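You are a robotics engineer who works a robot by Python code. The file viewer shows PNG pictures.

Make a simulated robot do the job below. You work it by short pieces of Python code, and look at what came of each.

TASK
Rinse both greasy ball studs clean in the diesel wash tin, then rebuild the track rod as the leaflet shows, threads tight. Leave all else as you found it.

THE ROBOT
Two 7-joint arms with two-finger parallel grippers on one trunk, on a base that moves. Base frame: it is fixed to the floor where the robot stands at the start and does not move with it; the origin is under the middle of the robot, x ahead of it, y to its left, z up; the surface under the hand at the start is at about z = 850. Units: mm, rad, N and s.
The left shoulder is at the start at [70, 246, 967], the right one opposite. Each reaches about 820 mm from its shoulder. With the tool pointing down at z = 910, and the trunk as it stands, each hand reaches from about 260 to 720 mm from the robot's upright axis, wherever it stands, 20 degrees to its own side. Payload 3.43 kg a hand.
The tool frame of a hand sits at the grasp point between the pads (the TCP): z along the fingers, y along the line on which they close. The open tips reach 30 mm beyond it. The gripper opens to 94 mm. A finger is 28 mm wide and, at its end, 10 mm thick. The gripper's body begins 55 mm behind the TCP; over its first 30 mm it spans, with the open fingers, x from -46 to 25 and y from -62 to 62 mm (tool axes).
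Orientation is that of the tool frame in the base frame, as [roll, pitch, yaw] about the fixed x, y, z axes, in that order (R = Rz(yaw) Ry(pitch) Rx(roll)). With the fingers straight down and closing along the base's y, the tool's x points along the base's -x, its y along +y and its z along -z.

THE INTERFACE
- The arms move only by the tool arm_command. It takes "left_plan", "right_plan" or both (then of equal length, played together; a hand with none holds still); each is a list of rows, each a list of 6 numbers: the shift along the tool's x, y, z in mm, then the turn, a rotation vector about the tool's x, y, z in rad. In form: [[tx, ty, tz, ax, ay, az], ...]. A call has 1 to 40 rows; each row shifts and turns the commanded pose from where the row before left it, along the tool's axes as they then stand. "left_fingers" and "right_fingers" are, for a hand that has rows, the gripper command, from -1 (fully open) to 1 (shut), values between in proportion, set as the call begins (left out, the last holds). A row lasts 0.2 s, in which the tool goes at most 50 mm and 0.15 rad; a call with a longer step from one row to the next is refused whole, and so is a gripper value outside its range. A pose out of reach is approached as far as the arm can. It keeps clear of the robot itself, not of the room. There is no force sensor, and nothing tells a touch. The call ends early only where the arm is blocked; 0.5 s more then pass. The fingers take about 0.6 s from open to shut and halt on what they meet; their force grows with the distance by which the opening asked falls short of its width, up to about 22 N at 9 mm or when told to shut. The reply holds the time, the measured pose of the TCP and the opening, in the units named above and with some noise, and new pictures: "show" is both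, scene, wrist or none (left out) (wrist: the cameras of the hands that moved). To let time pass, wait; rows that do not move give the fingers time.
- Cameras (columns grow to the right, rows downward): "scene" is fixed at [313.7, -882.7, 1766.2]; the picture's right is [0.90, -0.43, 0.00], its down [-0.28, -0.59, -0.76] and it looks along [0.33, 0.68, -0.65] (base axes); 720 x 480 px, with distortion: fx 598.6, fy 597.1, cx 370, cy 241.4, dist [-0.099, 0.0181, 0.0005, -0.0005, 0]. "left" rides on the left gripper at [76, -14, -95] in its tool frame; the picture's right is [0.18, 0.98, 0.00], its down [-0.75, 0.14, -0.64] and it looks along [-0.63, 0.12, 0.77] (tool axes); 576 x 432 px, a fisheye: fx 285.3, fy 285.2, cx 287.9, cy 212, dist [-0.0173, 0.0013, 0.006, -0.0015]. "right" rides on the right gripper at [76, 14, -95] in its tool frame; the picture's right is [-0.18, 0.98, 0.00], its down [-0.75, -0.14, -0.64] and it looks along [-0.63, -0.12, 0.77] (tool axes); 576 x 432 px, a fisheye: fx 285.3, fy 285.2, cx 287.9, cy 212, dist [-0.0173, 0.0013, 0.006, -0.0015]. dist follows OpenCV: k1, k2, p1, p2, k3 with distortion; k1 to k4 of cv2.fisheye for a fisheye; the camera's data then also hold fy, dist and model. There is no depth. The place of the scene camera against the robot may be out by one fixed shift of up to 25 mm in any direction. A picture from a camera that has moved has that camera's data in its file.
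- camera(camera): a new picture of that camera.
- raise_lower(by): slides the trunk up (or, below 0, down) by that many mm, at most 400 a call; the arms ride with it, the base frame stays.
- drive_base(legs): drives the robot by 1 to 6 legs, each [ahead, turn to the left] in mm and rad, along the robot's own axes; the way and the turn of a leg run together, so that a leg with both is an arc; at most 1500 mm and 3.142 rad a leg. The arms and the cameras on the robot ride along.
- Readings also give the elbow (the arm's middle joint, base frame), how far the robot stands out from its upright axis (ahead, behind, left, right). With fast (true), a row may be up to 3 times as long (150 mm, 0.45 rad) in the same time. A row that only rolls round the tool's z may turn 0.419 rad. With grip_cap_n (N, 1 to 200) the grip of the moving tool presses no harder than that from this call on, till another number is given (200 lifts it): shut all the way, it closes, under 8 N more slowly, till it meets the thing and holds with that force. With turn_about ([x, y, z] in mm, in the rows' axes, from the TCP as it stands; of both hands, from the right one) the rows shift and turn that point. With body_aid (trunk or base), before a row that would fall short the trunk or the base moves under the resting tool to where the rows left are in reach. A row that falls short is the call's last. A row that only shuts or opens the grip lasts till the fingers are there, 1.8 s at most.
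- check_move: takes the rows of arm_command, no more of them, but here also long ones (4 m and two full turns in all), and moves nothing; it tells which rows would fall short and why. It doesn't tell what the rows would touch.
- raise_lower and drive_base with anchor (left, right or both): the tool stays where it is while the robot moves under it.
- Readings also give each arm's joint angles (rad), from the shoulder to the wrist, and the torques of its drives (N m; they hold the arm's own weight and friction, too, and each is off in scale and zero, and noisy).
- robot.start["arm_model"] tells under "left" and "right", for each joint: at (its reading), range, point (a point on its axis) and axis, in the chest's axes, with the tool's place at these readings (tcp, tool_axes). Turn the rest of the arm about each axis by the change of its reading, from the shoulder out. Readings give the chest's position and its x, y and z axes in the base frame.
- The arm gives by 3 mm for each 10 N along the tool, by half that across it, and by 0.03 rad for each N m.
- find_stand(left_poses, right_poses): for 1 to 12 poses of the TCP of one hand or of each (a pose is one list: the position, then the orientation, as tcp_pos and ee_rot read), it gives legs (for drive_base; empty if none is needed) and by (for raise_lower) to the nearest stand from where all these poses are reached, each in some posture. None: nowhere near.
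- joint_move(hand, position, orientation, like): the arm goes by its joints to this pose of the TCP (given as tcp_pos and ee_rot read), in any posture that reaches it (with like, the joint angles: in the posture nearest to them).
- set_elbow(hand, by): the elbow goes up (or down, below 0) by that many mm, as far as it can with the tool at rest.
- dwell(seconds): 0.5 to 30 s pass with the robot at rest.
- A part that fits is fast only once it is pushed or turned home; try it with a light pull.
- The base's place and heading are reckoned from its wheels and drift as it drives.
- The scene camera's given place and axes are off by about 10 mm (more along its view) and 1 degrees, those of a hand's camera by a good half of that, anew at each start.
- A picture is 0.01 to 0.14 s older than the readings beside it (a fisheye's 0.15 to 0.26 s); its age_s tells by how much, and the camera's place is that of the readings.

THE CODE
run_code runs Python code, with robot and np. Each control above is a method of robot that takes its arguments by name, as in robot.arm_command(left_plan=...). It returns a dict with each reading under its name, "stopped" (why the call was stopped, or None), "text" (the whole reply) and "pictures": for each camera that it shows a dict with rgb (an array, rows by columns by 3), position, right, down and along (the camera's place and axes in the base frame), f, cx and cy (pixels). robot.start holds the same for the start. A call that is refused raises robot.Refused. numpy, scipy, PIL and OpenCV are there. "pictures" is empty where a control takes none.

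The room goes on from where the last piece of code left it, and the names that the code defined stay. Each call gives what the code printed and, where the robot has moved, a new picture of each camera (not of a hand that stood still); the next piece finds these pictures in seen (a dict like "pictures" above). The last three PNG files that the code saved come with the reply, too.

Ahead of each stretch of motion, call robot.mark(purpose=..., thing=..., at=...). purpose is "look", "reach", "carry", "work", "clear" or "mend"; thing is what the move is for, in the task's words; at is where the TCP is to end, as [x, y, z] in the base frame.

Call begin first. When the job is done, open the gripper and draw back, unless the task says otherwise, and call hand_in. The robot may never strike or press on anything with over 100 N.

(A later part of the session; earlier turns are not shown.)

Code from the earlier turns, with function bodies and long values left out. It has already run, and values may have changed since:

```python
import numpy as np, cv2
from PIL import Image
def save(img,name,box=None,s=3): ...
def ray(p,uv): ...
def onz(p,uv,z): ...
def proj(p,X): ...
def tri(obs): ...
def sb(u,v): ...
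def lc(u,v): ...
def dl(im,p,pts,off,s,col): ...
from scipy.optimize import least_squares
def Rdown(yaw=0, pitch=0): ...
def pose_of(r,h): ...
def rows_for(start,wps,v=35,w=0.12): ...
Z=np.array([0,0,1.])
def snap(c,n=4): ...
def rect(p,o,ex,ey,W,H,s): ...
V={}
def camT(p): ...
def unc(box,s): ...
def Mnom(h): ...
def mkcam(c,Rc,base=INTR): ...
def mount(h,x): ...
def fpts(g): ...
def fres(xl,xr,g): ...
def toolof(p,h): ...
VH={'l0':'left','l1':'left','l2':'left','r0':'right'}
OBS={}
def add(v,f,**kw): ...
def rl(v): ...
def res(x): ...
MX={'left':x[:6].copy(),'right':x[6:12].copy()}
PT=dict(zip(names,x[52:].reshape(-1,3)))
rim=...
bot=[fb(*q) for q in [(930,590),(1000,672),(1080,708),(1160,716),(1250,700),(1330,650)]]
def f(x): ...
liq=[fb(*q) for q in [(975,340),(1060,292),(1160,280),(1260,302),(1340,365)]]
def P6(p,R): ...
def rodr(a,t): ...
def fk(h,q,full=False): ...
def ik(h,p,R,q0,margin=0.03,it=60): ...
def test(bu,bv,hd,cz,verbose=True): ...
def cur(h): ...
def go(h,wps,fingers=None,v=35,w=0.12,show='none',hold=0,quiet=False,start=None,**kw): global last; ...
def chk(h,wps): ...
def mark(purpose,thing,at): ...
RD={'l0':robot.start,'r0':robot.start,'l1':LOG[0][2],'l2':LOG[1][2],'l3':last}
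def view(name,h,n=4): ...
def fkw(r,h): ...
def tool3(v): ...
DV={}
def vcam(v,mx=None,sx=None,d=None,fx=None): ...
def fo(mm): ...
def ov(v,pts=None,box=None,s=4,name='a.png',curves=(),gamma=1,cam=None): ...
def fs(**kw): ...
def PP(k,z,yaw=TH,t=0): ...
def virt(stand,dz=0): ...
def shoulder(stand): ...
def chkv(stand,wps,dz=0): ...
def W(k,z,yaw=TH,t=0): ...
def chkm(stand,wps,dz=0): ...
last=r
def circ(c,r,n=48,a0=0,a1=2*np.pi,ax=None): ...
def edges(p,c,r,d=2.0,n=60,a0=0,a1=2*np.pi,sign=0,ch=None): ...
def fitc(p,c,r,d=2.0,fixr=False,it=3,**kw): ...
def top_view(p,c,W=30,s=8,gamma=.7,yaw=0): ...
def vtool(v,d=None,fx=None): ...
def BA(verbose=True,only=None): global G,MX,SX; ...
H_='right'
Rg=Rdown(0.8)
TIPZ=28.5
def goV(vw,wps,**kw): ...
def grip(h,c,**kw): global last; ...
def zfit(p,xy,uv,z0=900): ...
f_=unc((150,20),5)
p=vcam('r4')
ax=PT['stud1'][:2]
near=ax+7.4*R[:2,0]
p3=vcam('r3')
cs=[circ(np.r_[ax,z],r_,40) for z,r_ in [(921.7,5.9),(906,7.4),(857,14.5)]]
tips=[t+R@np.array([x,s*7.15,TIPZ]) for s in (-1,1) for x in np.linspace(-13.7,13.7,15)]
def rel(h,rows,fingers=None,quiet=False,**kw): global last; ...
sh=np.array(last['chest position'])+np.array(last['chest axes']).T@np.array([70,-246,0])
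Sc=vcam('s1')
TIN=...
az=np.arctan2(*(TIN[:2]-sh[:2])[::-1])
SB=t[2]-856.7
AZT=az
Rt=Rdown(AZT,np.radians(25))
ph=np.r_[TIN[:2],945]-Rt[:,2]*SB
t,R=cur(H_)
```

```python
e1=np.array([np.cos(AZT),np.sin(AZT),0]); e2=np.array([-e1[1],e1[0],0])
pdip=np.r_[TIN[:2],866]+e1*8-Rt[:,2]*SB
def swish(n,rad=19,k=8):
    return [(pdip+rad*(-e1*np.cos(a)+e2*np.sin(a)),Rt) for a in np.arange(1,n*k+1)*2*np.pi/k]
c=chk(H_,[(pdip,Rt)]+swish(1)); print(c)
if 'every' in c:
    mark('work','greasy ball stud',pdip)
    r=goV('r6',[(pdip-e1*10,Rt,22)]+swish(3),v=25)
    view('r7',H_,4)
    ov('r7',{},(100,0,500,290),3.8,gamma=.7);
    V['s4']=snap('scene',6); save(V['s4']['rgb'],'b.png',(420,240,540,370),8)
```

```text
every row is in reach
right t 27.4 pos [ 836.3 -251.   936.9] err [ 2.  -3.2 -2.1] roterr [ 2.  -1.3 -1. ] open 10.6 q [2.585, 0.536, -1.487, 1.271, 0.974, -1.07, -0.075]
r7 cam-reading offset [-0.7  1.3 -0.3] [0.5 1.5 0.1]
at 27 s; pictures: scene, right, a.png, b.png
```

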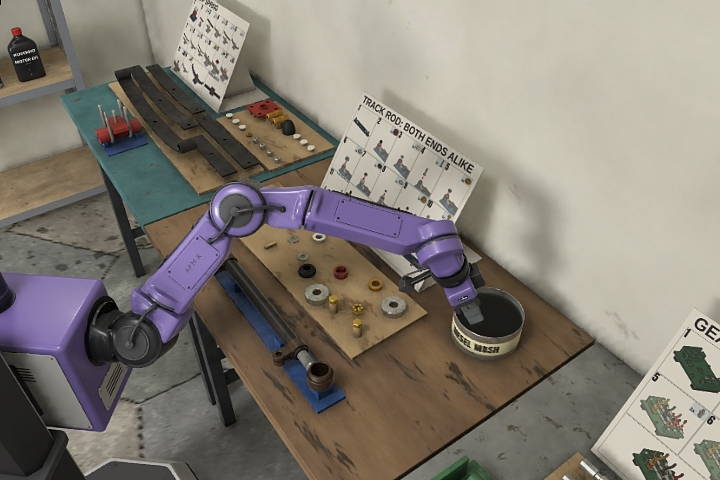

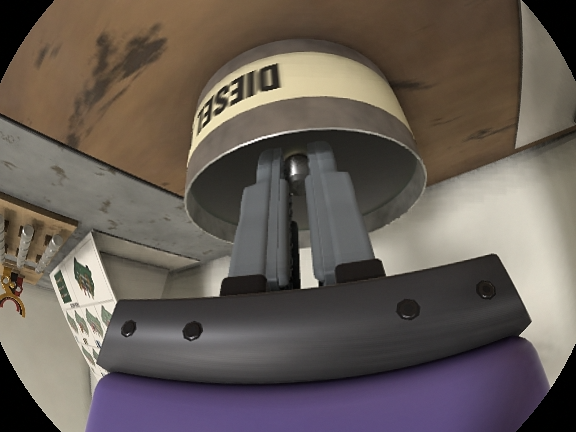

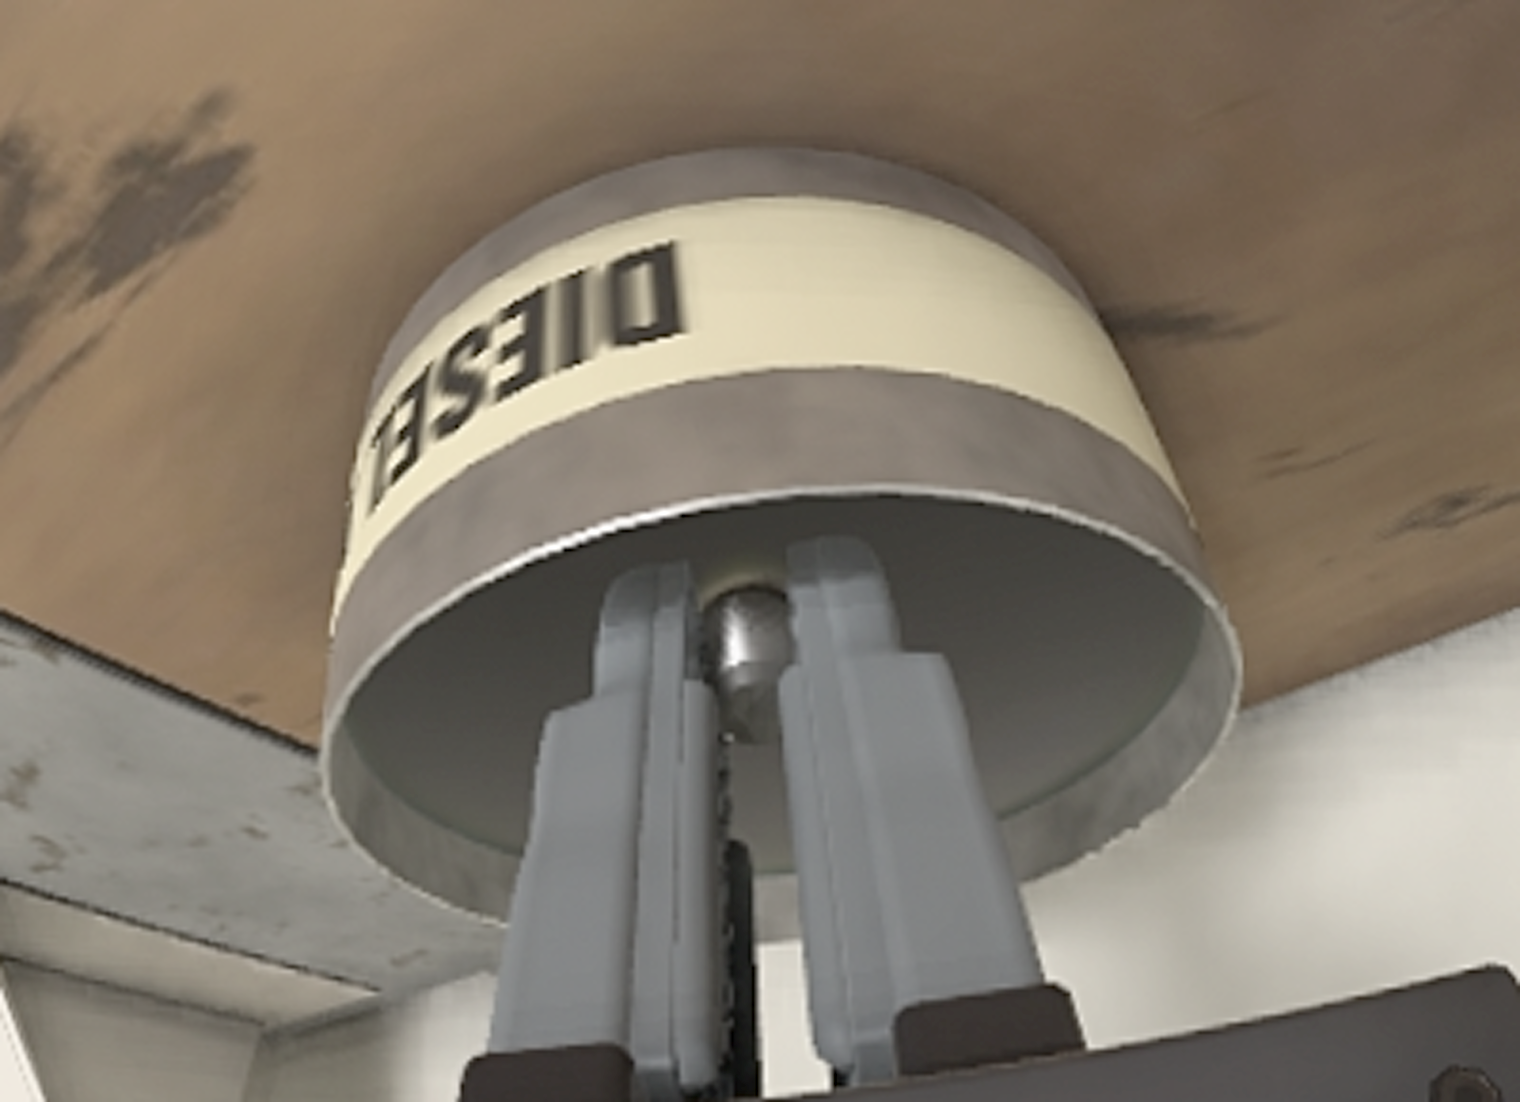

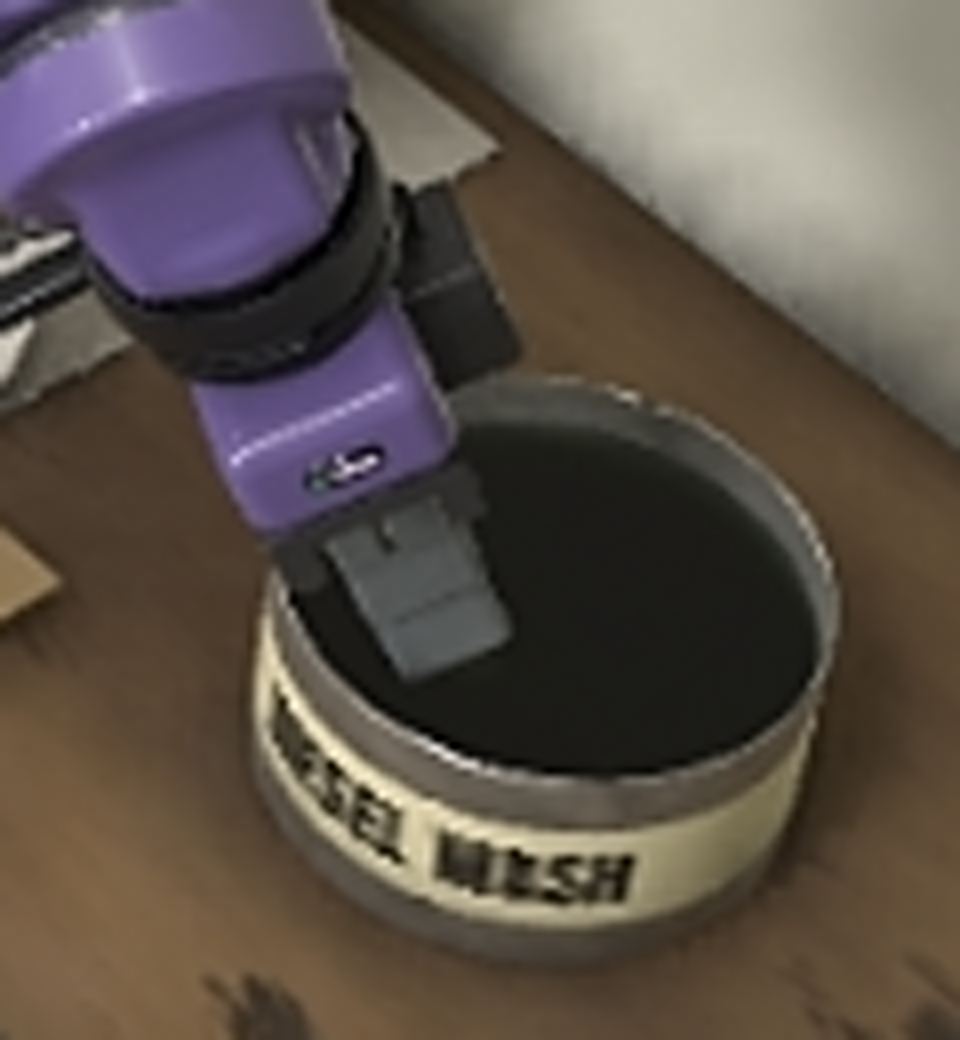

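```python
def thr(v): 
    a=V[v]['rgb'].astype(float); return a[158:178,290:304].mean((0,1)),a[182:192,293:302].mean((0,1)),a[190:230,250:268].mean((0,1))
r=go(H_,swish(2),v=25,start=(pdip-e1*19,Rt))
view('r8',H_,4)
for v in ['r6','r7','r8']: print(v,thr(v))
Image.fromarray(np.hstack([ov(v,{},(260,100,335,205),7,name=None,gamma=.7) for v in ['r6','r7','r8']])).save('a.png')
```

```text
right t 31.1 pos [ 835.2 -247.7  937. ] err [ 0.9  0.1 -2. ] roterr [ 0.3 -0.8 -1.8] open 10.6 q [2.58, 0.529, -1.489, 1.276, 0.983, -1.073, -0.075]
r8 cam-reading offset [-0.5  0.4 -0.2] [1.5 0.8 1.8]
r6 (array([58. , 54.8, 52.4]), array([8.2, 6.3, 4.5]), array([101.6, 104. , 104.6]))
r7 (array([100. ,  98.4,  95.8]), array([43. , 42. , 37.1]), array([96.5, 98.2, 98.8]))
r8 (array([111.8, 110.2, 107.8]), array([44.3, 43.3, 38.6]), array([ 99.4, 101.3, 101.9]))
at 31 s; pictures: scene, a.png
```

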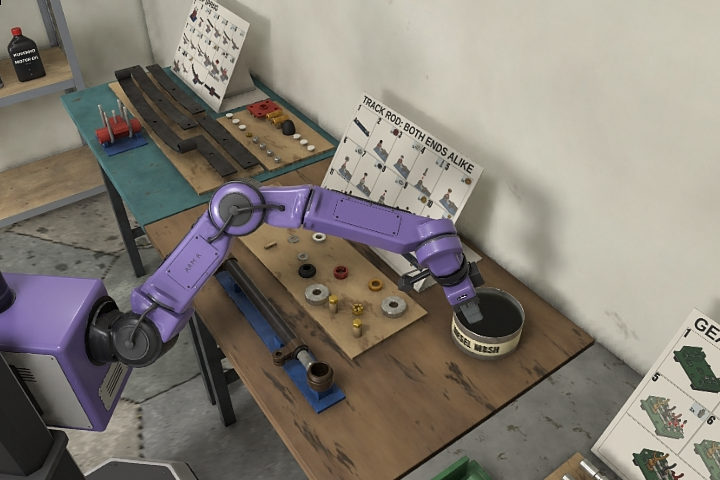

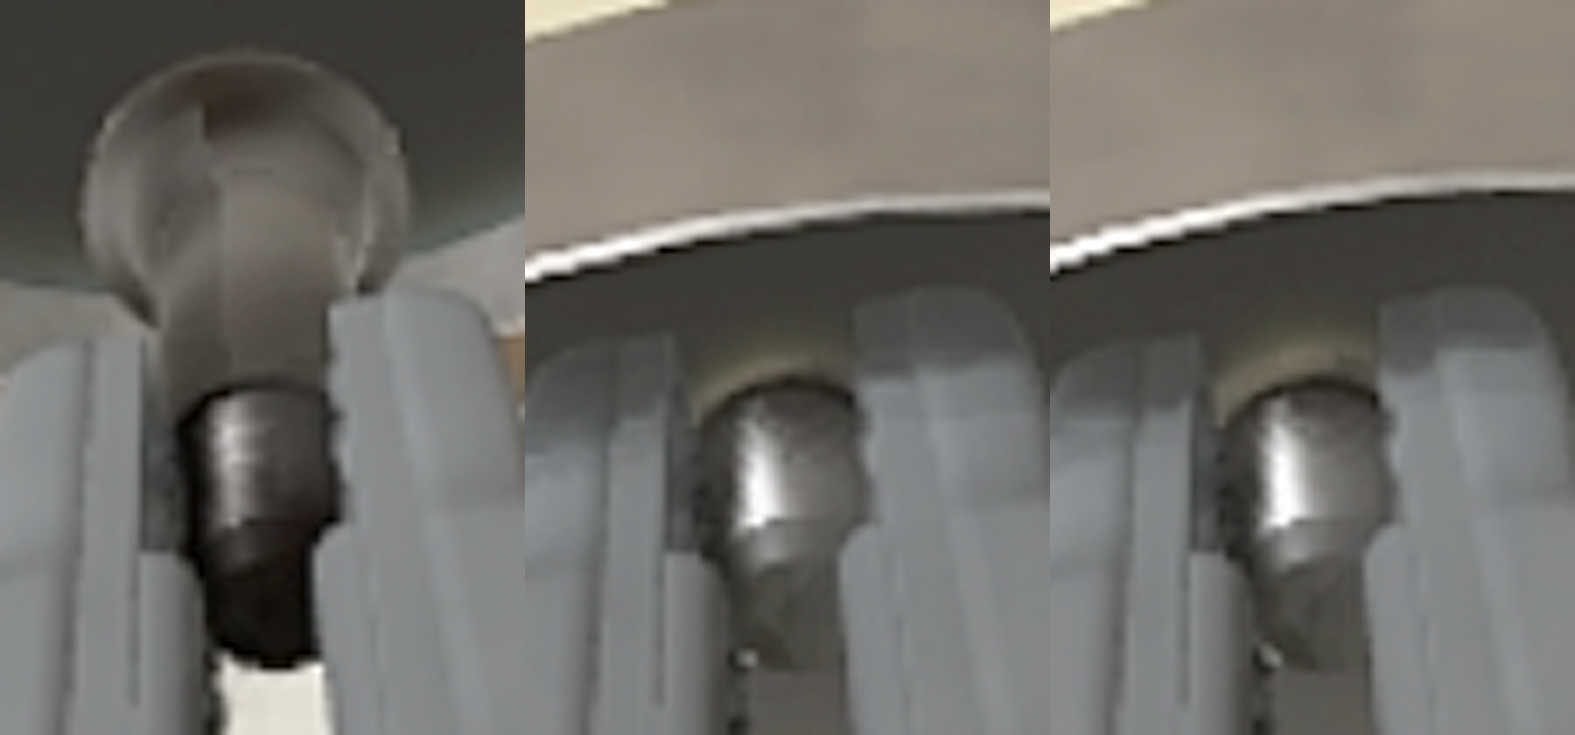

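```python
r=go(H_,swish(2),v=25,start=(pdip-e1*19,Rt))
view('r9',H_,4)
for v in ['r6','r7','r8','r9']: print(v,thr(v))
Image.fromarray(np.hstack([ov(v,{},(260,100,335,205),7,name=None,gamma=.7) for v in ['r7','r8','r9']])).save('a.png')
```

```text
right t 34.9 pos [ 836.  -250.4  936.9] err [ 1.7 -2.6 -2.1] roterr [ 2.  -1.3 -1. ] open 10.6 q [2.594, 0.536, -1.482, 1.272, 0.96, -1.063, -0.072]
r9 cam-reading offset [ 0.3  1.9 -2.2] [-1.5  1.2  0.5]
r6 (array([58. , 54.8, 52.4]), array([8.2, 6.3, 4.5]), array([101.6, 104. , 104.6]))
r7 (array([100. ,  98.4,  95.8]), array([43. , 42. , 37.1]), array([96.5, 98.2, 98.8]))
r8 (array([111.8, 110.2, 107.8]), array([44.3, 43.3, 38.6]), array([ 99.4, 101.3, 101.9]))
r9 (array([98.6, 97. , 94.2]), array([43.9, 42.6, 37.9]), array([ 98.4, 100.3, 100.9]))
at 35 s; pictures: scene, a.png
```

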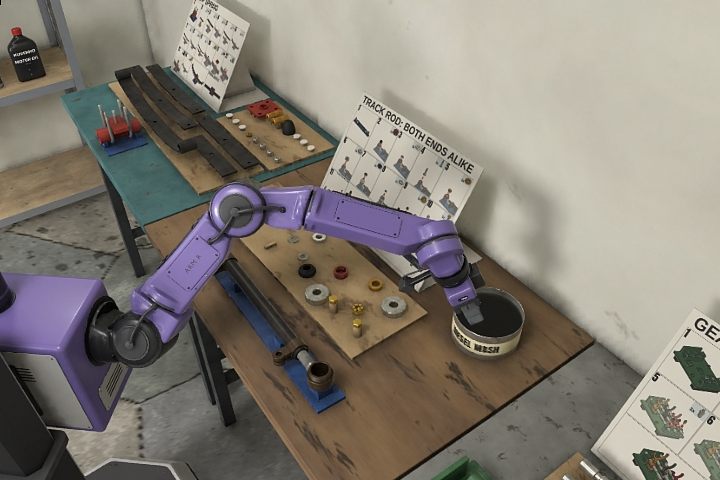

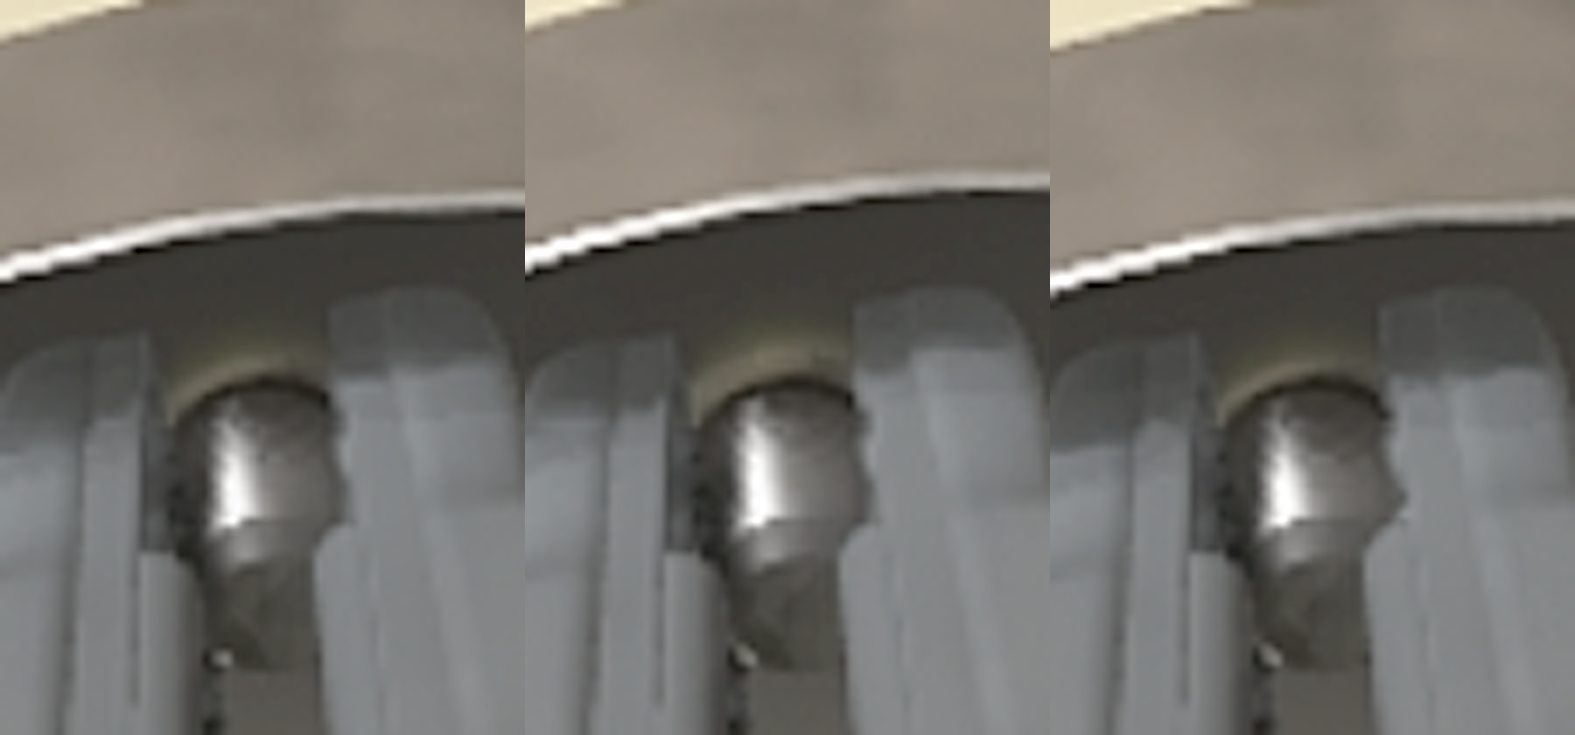

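```python
mark('carry','ball stud',ph)
r=go(H_,[(ph,Rt)],v=18)
last=robot.dwell(seconds=1.5)
view('r10',H_,4)
Image.fromarray(np.hstack([ov(v,{},(255,90,340,205),9,name=None,gamma=.7) for v in ['r6','r10']])).save('a.png')
V['s5']=snap('scene',6)
Image.fromarray(np.hstack([ov(v,{},(440,260,535,370),8,name=None) for v in ['s3','s5']])).save('b.png')
```

```text
right t 36.4 pos [ 842.6 -250.9 1017.4] err [-2.2  0.1 -0.6] roterr [ 2.  -1.3  1. ] open 10.6 q [2.651, 0.545, -1.552, 1.044, 0.962, -1.325, 0.113]
r10 cam-reading offset [-0.8  0.9 -0.9] [0.7 2.4 1.6]
at 38 s; pictures: scene, right, a.png, b.png
```

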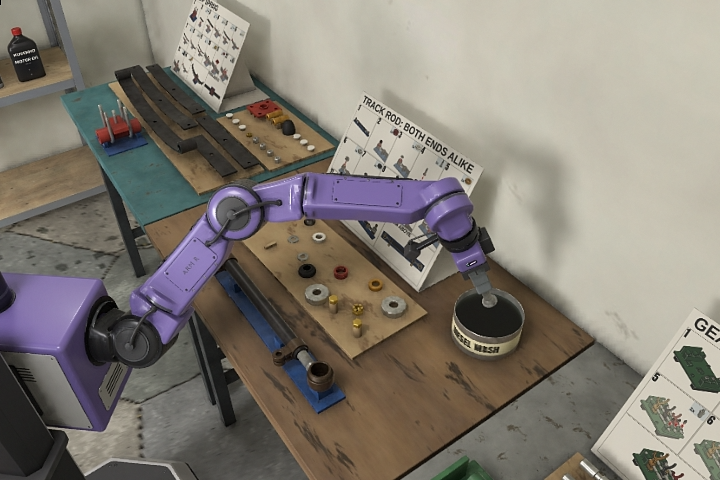

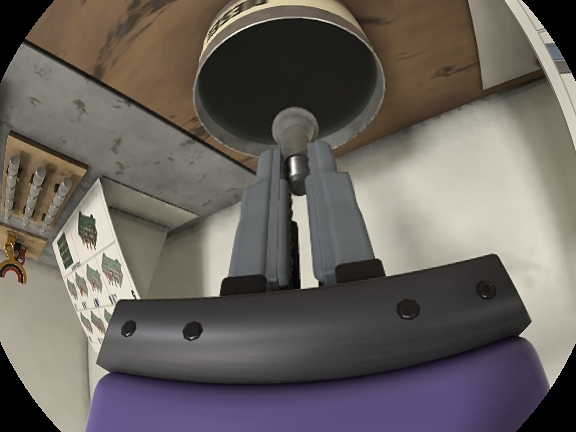

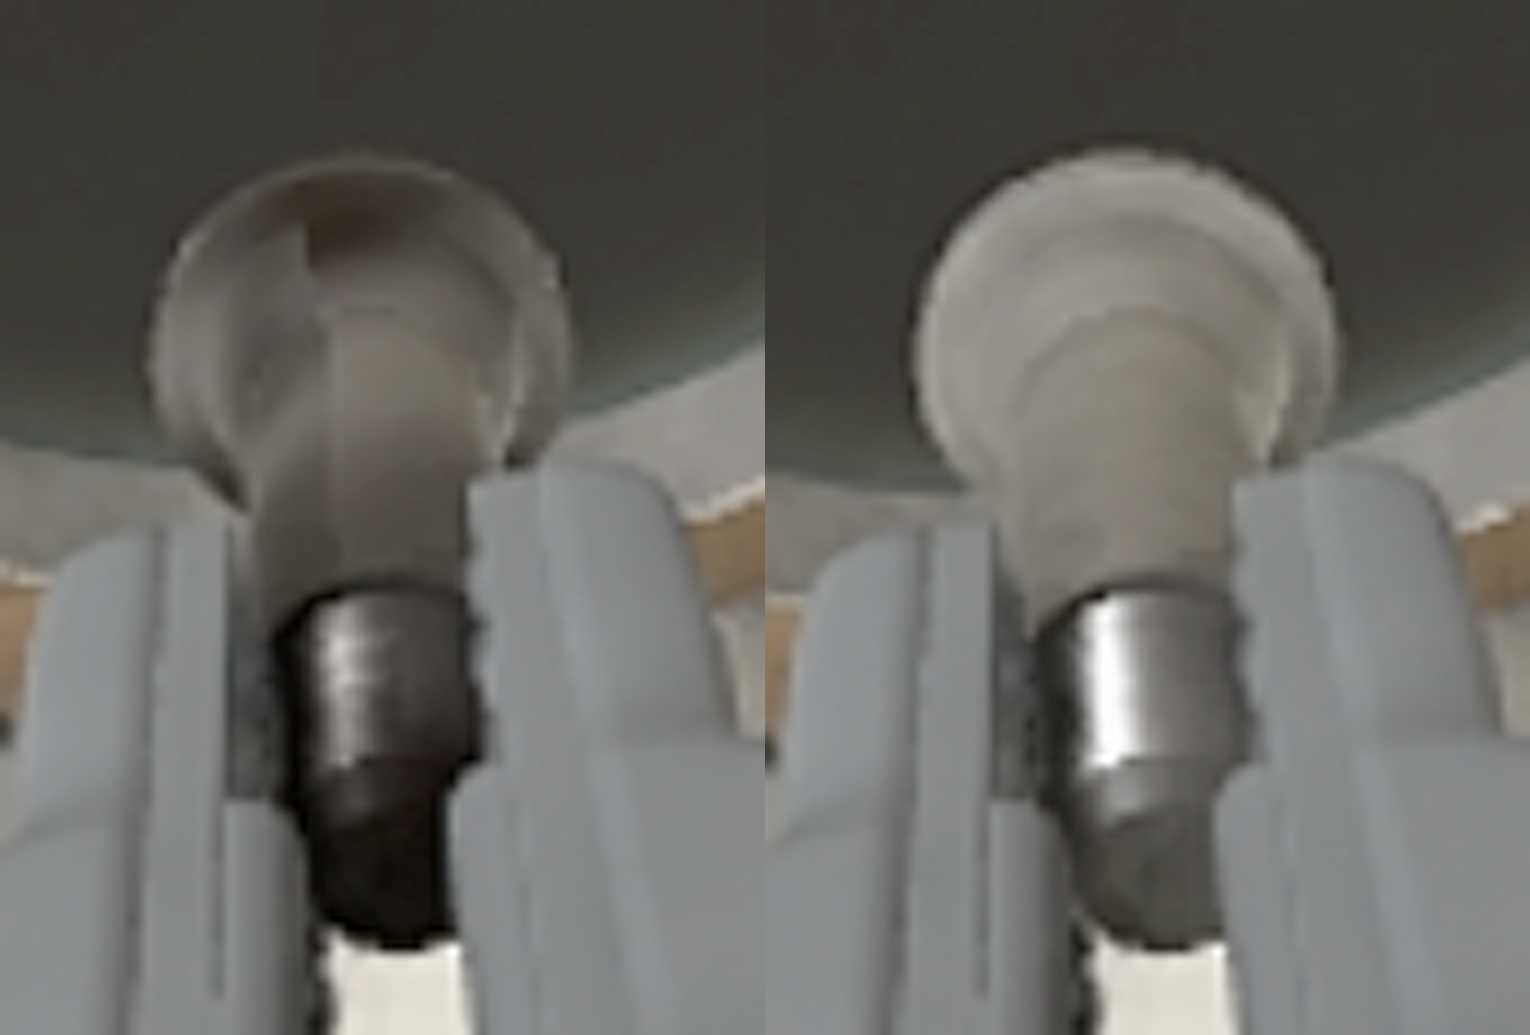

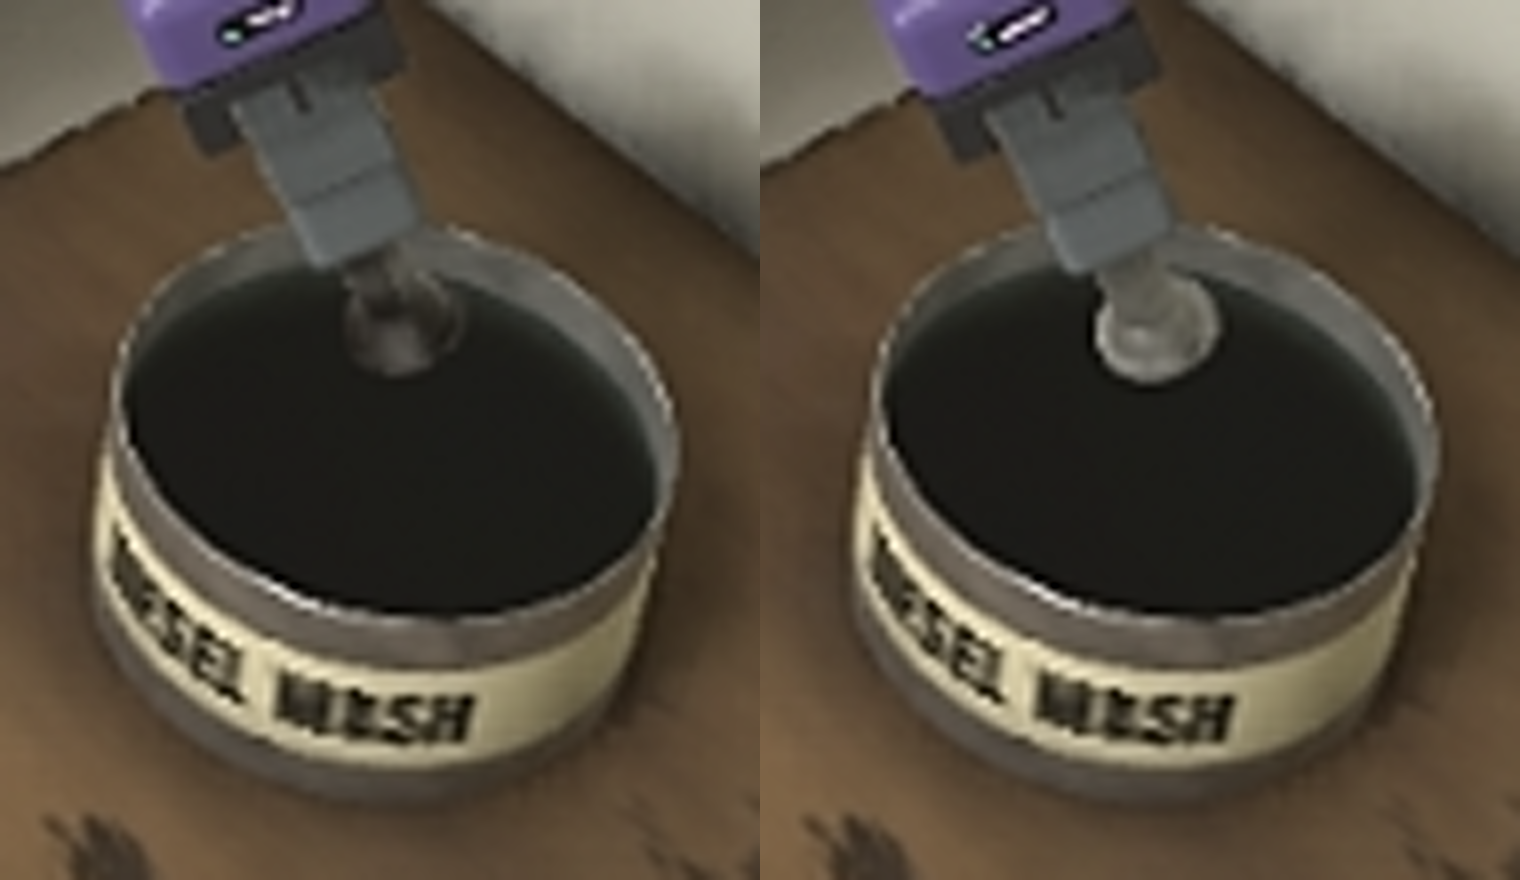

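```python
pset=np.r_[PT['stud1'][:2],937.2]
wps=[(np.array([700,-110,1020.]),Rdown(0.1,np.radians(10))),(pset+np.array([12,-25,62]),Rg),(pset+Z*14,Rg,20)]
c=chk(H_,wps); print(c)
mark('carry','ball stud',pset)
r=go(H_,wps,v=38)
view('r11',H_,4)
def gmask(h,opening,extra=()):
    p=mkcam(*mount(h,MX[h])); m=np.zeros((432,576),np.uint8)
    for s in (-1,1):
        for (y0,y1,z0,z1) in [(-.5,11.5,5,TIPZ+1),(-3.5,18,-56,12)]:
            P_=[(x,s*(opening/2+y),z) for x in (-15,0,15) for y in (y0,y1) for z in np.linspace(z0,z1,4)]
            cv2.fillConvexPoly(m,cv2.convexHull(proj(p,P_).astype(np.int32)),1)
    e=proj(p,[(25,y,-52) for y in np.linspace(-64,64,15)]); 
    cv2.fillPoly(m,[np.vstack([e,[[e[-1,0]+40,432],[e[0,0]-40,432]]]).astype(np.int32)],1)
    for P_ in extra: cv2.fillConvexPoly(m,cv2.convexHull(proj(p,P_).astype(np.int32)),1)
    yy,xx=np.mgrid[:432,:576]; m[np.hypot(xx-288,yy-214)>305]=1; m[:2]=1; m[:,:2]=1; m[:,-2:]=1
    return cv2.dilate(m,np.ones((3,3),np.uint8))
def cyl(r_,z0,z1,x=0,y=0): return np.vstack([circ([x,y,z0],r_,16),circ([x,y,z1],r_,16)])
def unmasked(E,m):
    i=np.round(E).astype(int); ok=(i[:,0]>=0)&(i[:,0]<576)&(i[:,1]>=0)&(i[:,1]<432)
    ok[ok]=m[i[ok,1],i[ok,0]]==0; return ok
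LM={'washL':[6.42,12.5],'washR':[6.42,12.5],'whiteL':[8.1,15.4],'whiteR':[8.1,15.4],'orL':[8.85],'orR':[8.85],'redL':[9.45],'redR':[9.45],'bootL':[8.5],'bootR':[8.5],'capL':[8.8],'capR':[8.8],'sockL':[16.1],'sockR':[16.1]}
def detect(v,extra=(),keys=None,d=2.0,verbose=True,store=True):
    h=VH[v]; p=vcam(v); m=gmask(h,RD[v][h+'_opening'],extra); out={}
    for k in keys or LM:
        c=PT[k].copy(); rs=LM[k]
        if unmasked(proj(p,circ(c,rs[0],24)),m).mean()<.7: continue
        try:
            for it in range(3):
                Q=[]; 
                for r_ in rs:
                    E=edges(p,c,r_,d if it==0 else 1.0); E=E[unmasked(E,m)]; Q.append(onz(p,E,c[2])[:,:2])
                s=least_squares(lambda x:np.concatenate([np.linalg.norm(q-x[:2],axis=1)-x[2+i] for i,q in enumerate(Q)]),np.r_[c[:2],rs],loss='cauchy',f_scale=.25); c[:2]=s.x[:2]
        except Exception as ex: continue
        e=np.median(np.abs(s.fun)); good=e<.25 and np.abs(s.x[2:]-rs).max()<.55 and len(s.fun)>35
        if verbose: print(k,'d',c[:2]-PT[k][:2],'r',np.round(s.x[2:],2).tolist(),'e %.2f'%e,len(s.fun),'' if good else 'BAD')
        if good:
            out[k]=c
            if store: OBS[(v,k)]=proj(p,c)
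    return out
def localize(v,verbose=True):
    ks=[k for (w,k) in OBS if w==v and k in PT]; UV=np.array([OBS[(v,k)] for k in ks]); X=np.array([PT[k] for k in ks])
    if not ks: return
    s=least_squares(lambda d:np.r_[((proj(vcam(v,d=d),X)-UV)/.3).ravel(),d/[.8,.8,.8,1.7,1.7,1.7]],np.zeros(6),loss='soft_l1'); DV[v]=s.x
    if verbose: print(v,'loc',s.x,'rms px %.2f'%(.3*np.sqrt(np.mean(s.fun[:-6]**2))),'n',len(ks),'tool',vtool(v)[0])
STUD=[cyl(15,70,81),cyl(8,15,80)]
detect('r11',STUD); localize('r11')
detect('r5',STUD,verbose=False); localize('r5')
```

```text
every row is in reach
right t 42.1 pos [565.3 210.8 950.2] err [ 0.2 -1.6 -1. ] roterr [-7.5  0.9  1.6] open 10.6 q [2.768, -0.274, -0.559, 1.733, 0.869, -1.487, 0.049]
r11 cam-reading offset [ 0.1 -0.1 -1.7] [0.2 4.3 0.1]
washL d [-1.9  1.4] r [6.2, 12.39] e 0.19 113 
washR d [-2.1  2.7] r [6.22, 12.47] e 0.14 119 
whiteR d [-3.   2.1] r [8.1, 15.16] e 0.16 115 
orL d [-0.5  0.2] r [8.75] e 0.10 60 
redR d [0.  0.1] r [9.43] e 0.30 24 BAD
bootL d [-2.  -1.3] r [8.29] e 0.12 60 
bootR d [ 0.1 -1. ] r [8.6] e 0.24 39 
r11 loc [ 0.3 -1.6  2.3  0.3 -1.  -0.9] rms px 1.31 n 6 tool [565.4 209.  951.8]
r5 loc [-0.6 -0.4 -0.6 -0.7 -0.7  0.1] rms px 0.21 n 5 tool [564.7 212.9 936.7]
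at 42 s; pictures: scene, right
```

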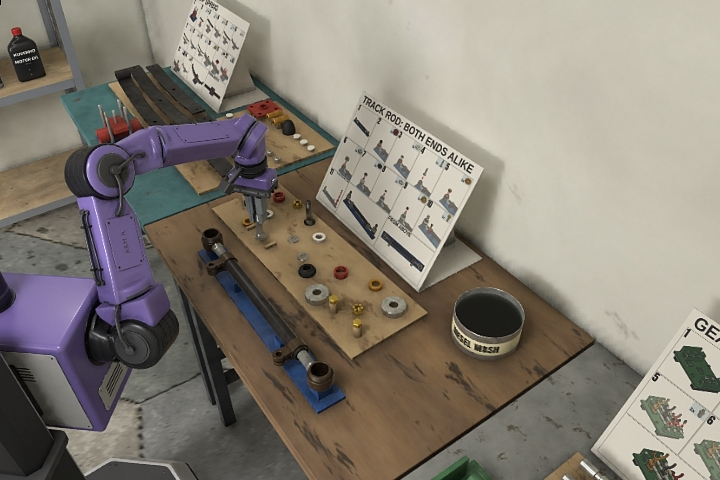

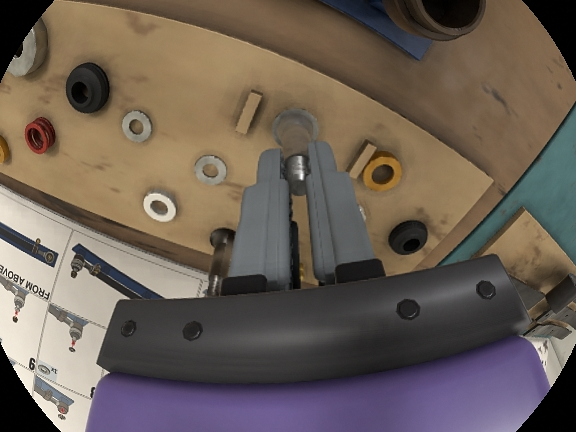

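```python
def localize(v,verbose=True,sp=1.5,sr=3.):
    ks=[k for (w,k) in OBS if w==v and k in PT]
    if not ks: return
    UV=np.array([OBS[(v,k)] for k in ks]); X=np.array([PT[k] for k in ks])
    s=least_squares(lambda d:np.r_[((proj(vcam(v,d=d),X)-UV)/.3).ravel(),d/[sp,sp,sp,sr,sr,sr]],DV.get(v,np.zeros(6)),loss='soft_l1'); DV[v]=s.x
    t,R=vtool(v)
    if verbose: print(v,'loc',s.x,'rms px %.2f'%(.3*np.sqrt(np.mean(s.fun[:-6]**2))),ks,'tool',t,'lean',1000*R[:2,2])
def loc(v,extra=(),verbose=False):
    for it,d in enumerate([3.0,1.5,1.2]):
        for k in LM: OBS.pop((v,k),None)
        detect(v,extra,d=d,verbose=verbose and it==2); localize(v,it==2)
loc('r11',STUD,True); loc('r5',STUD)
```

```text
washL d [ 0.1 -0.2] r [6.3, 12.59] e 0.20 113 
washR d [-0.1 -0.1] r [6.33, 12.69] e 0.11 119 
whiteR d [-0.  0.] r [8.14, 15.43] e 0.18 118 
orL d [0.4 0.3] r [8.87] e 0.12 60 
redR d [-0.3 -0.3] r [9.48] e 0.27 44 BAD
bootL d [-0.5 -0. ] r [8.4] e 0.11 60 
bootR d [-0.   0.3] r [8.48] e 0.08 56 
r11 loc [-0.  -1.6  2.9 -2.2 -1.1 -1.7] rms px 0.25 ['washL', 'washR', 'whiteR', 'orL', 'bootL', 'bootR'] tool [565.  209.1 952.4] lean [-2.  -9.6]
r5 loc [-0.6 -0.5 -0.7 -0.4 -1.1  1.8] rms px 0.32 ['washL', 'washR', 'whiteR', 'orL', 'redR', 'bootR'] tool [564.8 212.8 936.5] lean [3.6 3.7]
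at 42 s; pictures: none, as the robot has not moved
```

```python
goV('r11',[(np.r_[565,212,936.2],Rg)],v=8,hold=1)
mark('clear','ball stud',[565,212,972])
grip(H_,fo(36))
t,R=cur(H_)
Rg2=Rdown(0.65); ph2=np.r_[PT['stud2'][:2],972]
wps=[(t+Z*34,R,20),(ph2,Rg2)]
c=chk(H_,wps); print(c)
mark('reach','greasy ball stud',np.r_[PT['stud2'][:2],937])
r=go(H_,wps,v=35)
view('r12',H_,4); loc('r12',(),True)
p=vcam('r12')
c,rr,e,E=fitc(p,PT['stud2'],5.9,a0=0.65-1.7,a1=0.65+1.7); print('top',c,rr,e)
c2,rr,e,E=fitc(p,np.r_[PT['stud2'][:2],860],14.5,a0=0.65+0.9,a1=0.65+5.4); print('base',c2,rr,e)
```

```text
right t 43.0 pos [565.  215.7 937.3] err [0.  3.7 1.1] roterr [-1.8 -4.7  5.6] open 10.6 q [2.754, -0.278, -0.548, 1.752, 0.867, -1.435, 0.026]
open 35.8 [564.4, 215.1, 937.0] None
every row is in reach
right t 46.1 pos [692.7 223.6 970.7] err [ 0.3  0.2 -1.3] roterr [ 4.9 -3.8 -3.4] open 35.8 q [2.484, 0.047, -0.654, 1.15, 0.88, -1.71, 0.291]
r12 cam-reading offset [-0.2  0.5  0. ] [ 0.3  2.  -1.6]
washL d [ 0.1 -0.1] r [6.54, 12.35] e 0.12 102 
whiteL d [0.  0.1] r [8.04, 15.36] e 0.15 120 
whiteR d [-0.1  0.1] r [8.17, 15.41] e 0.16 119 
redL d [ 0.4 -0.5] r [9.21] e 0.25 46 BAD
bootL d [-0.9  0.5] r [8.48] e 0.07 55 
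r12 loc [-0.2 -0.5 -0.6 -2.5 -0.6 -3.4] rms px 0.26 ['washL', 'whiteL', 'whiteR', 'bootL'] tool [692.2 223.4 970.4] lean [3.6 3. ]
top [692.5 222.1 921.6] 5.848426430555011 0.18492791199307534
base [693.1 222.4 860. ] 14.737635968279994 0.1770449617871126
at 46 s; pictures: scene, right
```

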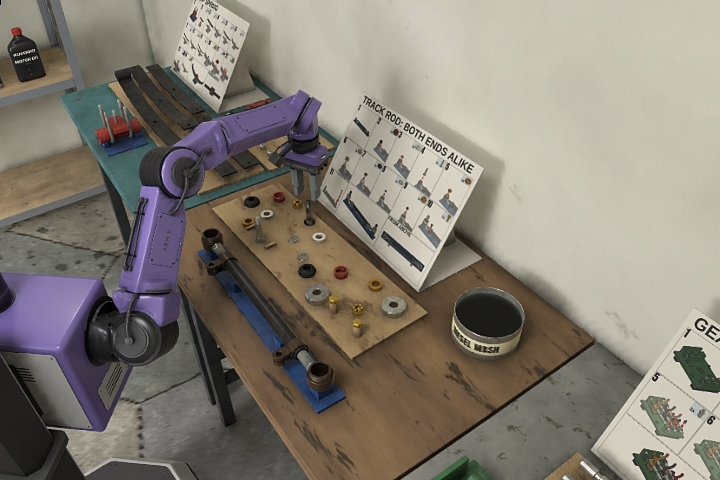

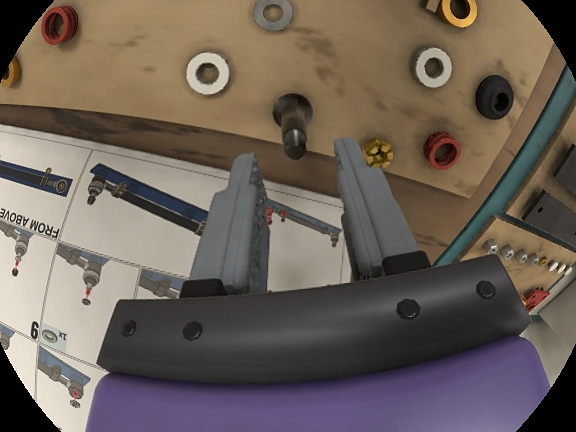

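```python
goV('r12',[(np.r_[692.8,222.4,936.8],Rg2)],v=14)
grip(H_,1)
view('r13',H_,4); loc('r13',STUD)
ov('r13',{},(240,90,360,220),8,gamma=.6);
if 9.5<last['right_opening']<11.5:
    mark('carry','greasy ball stud',ph)
    t,R=cur(H_)
    r=go(H_,[(t+Z*30,R,15),(t+np.array([-5,-30,78]),R,30),(np.array([715,-110,1020.]),Rdown(0.1,np.radians(10))),(ph,Rt)],v=38)
    view('r14',H_,4)
    ov('r14',{},(100,0,500,290),3,gamma=.7,name='b.png',curves=[circ(TIN[:3],TIN[3],80)]);
```

```text
right t 47.2 pos [691.8 223.9 937.4] err [-1.   1.5  0.6] roterr [-3.7  2.2  7.6] open 35.8 q [2.456, 0.038, -0.646, 1.216, 0.853, -1.611, 0.225]
open 10.2 [691.8, 224.0, 937.9] None
r13 cam-reading offset [ 0.4 -1.  -0.5] [-0.9  0.3 -2.2]
r13 loc [-0.2  0.1 -0.2 -1.  -2.1 -3. ] rms px 0.39 ['washL', 'whiteL', 'whiteR', 'orL', 'bootL'] tool [691.8 223.4 937.8] lean [-0.  -4.8]
right t 52.2 pos [ 845.7 -253.7 1016.1] err [ 0.9 -2.7 -1.9] roterr [ 0.2  5.5 -0.7] open 10.1 q [2.637, 0.567, -1.567, 1.011, 0.99, -1.349, 0.12]
r14 cam-reading offset [-0.   0.3 -0.3] [ 2.7  1.7 -2.3]
at 52 s; pictures: scene, right, a.png, b.png
```

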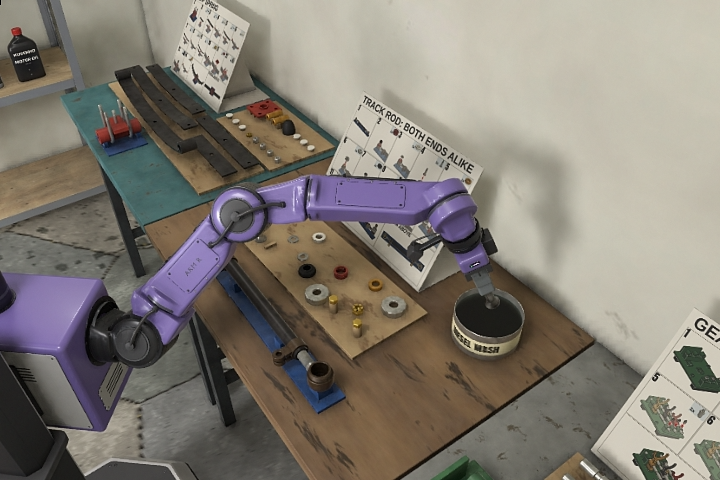

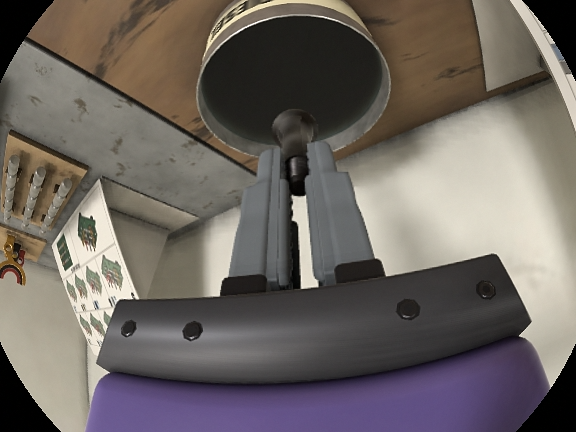

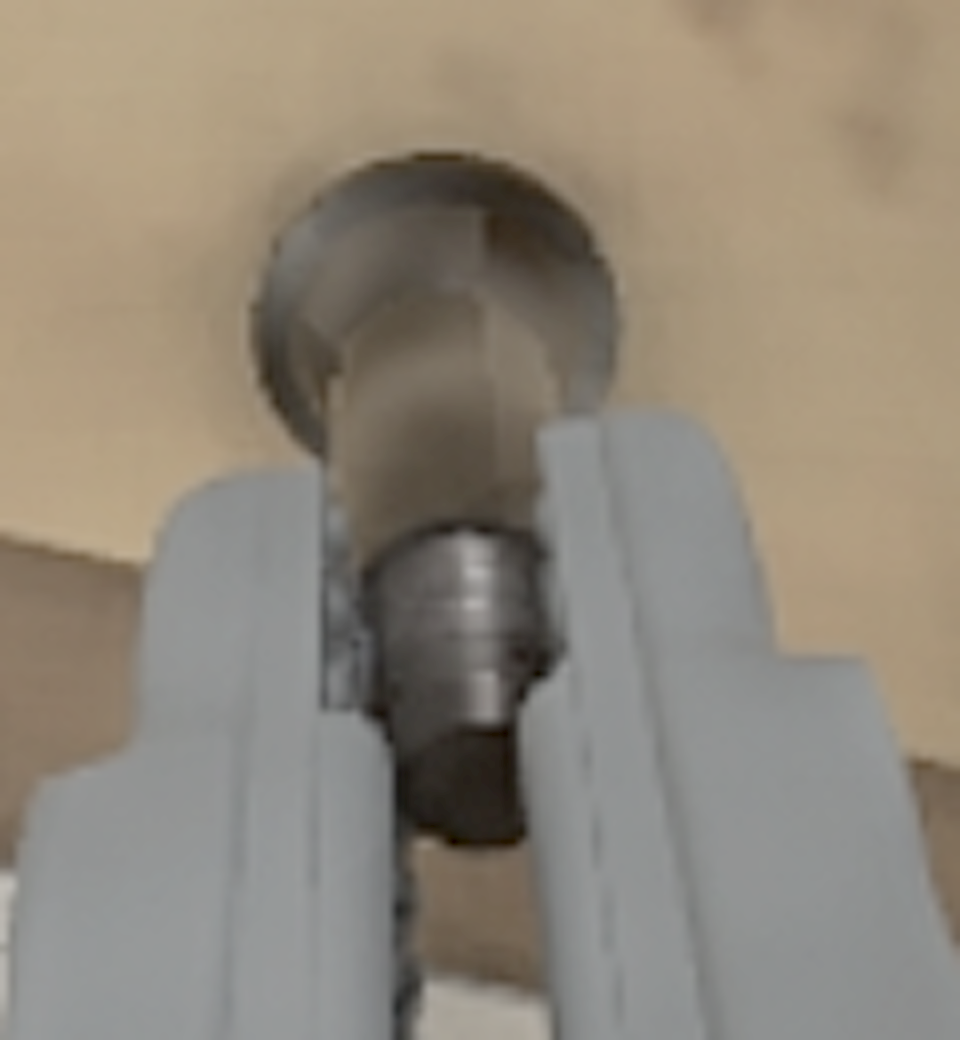

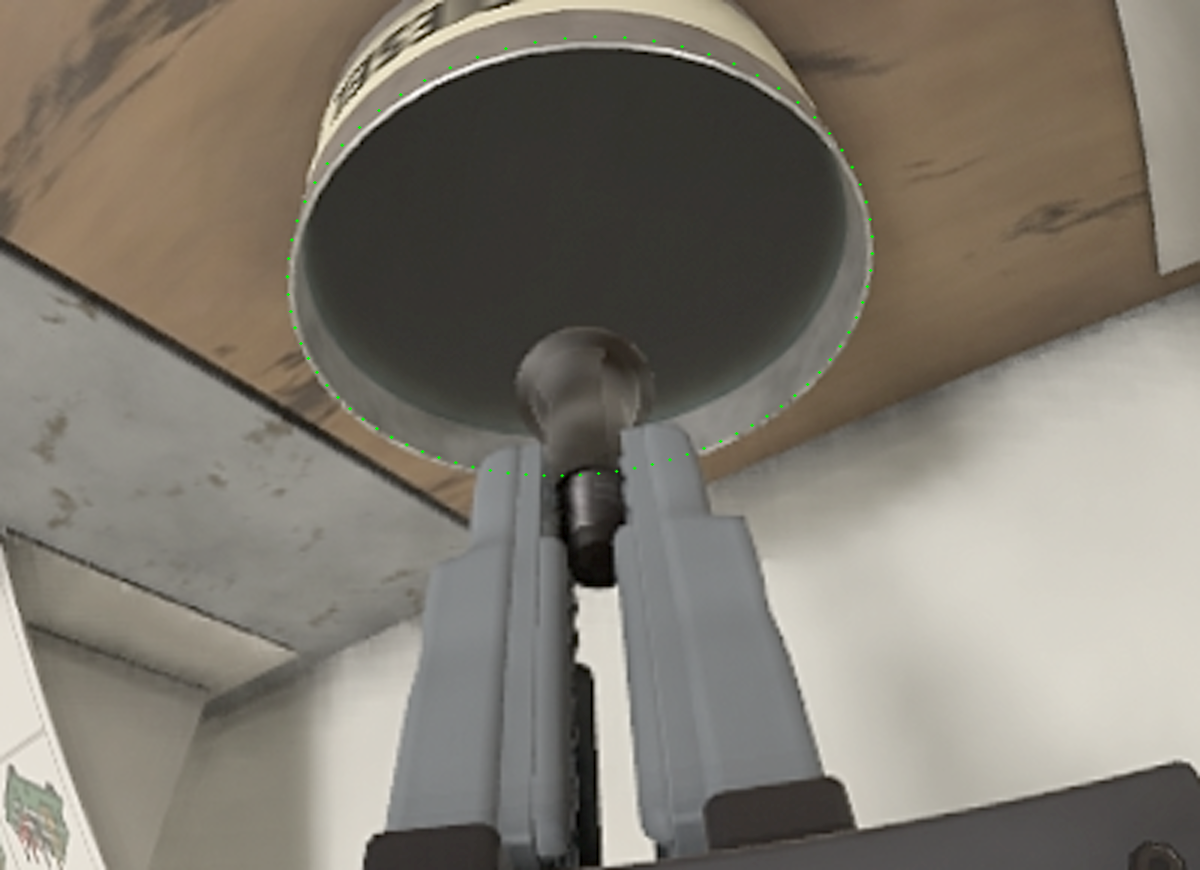

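```python
mark('work','greasy ball stud',pdip)
r=goV('r14',[(pdip-e1*10,Rt,22)]+swish(4),v=25)
view('r15',H_,4)
for v in ['r7','r9','r14','r15']: print(v,thr(v))
Image.fromarray(np.hstack([ov(v,{},(260,100,335,205),7,name=None,gamma=.7) for v in ['r9','r14','r15']])).save('a.png')
```

```text
right t 59.9 pos [ 832.9 -246.5  938.5] err [-1.4  1.3 -0.5] roterr [-1.6 -3.3 -2.3] open 10.1 q [2.567, 0.515, -1.494, 1.292, 1.002, -1.073, -0.084]
r15 cam-reading offset [ 1.7 -0.3 -1.2] [ 2.   0.  -0.1]
r7 (array([100. ,  98.4,  95.8]), array([43. , 42. , 37.1]), array([96.5, 98.2, 98.8]))
r9 (array([98.6, 97. , 94.2]), array([43.9, 42.6, 37.9]), array([ 98.4, 100.3, 100.9]))
r14 (array([52.9, 49.7, 47.9]), array([7.2, 5.8, 4.3]), array([95.9, 98.2, 99. ]))
r15 (array([97.6, 96.1, 93.5]), array([39.9, 38.8, 34.2]), array([94.6, 96.2, 96.6]))
at 60 s; pictures: scene, right, a.png
```

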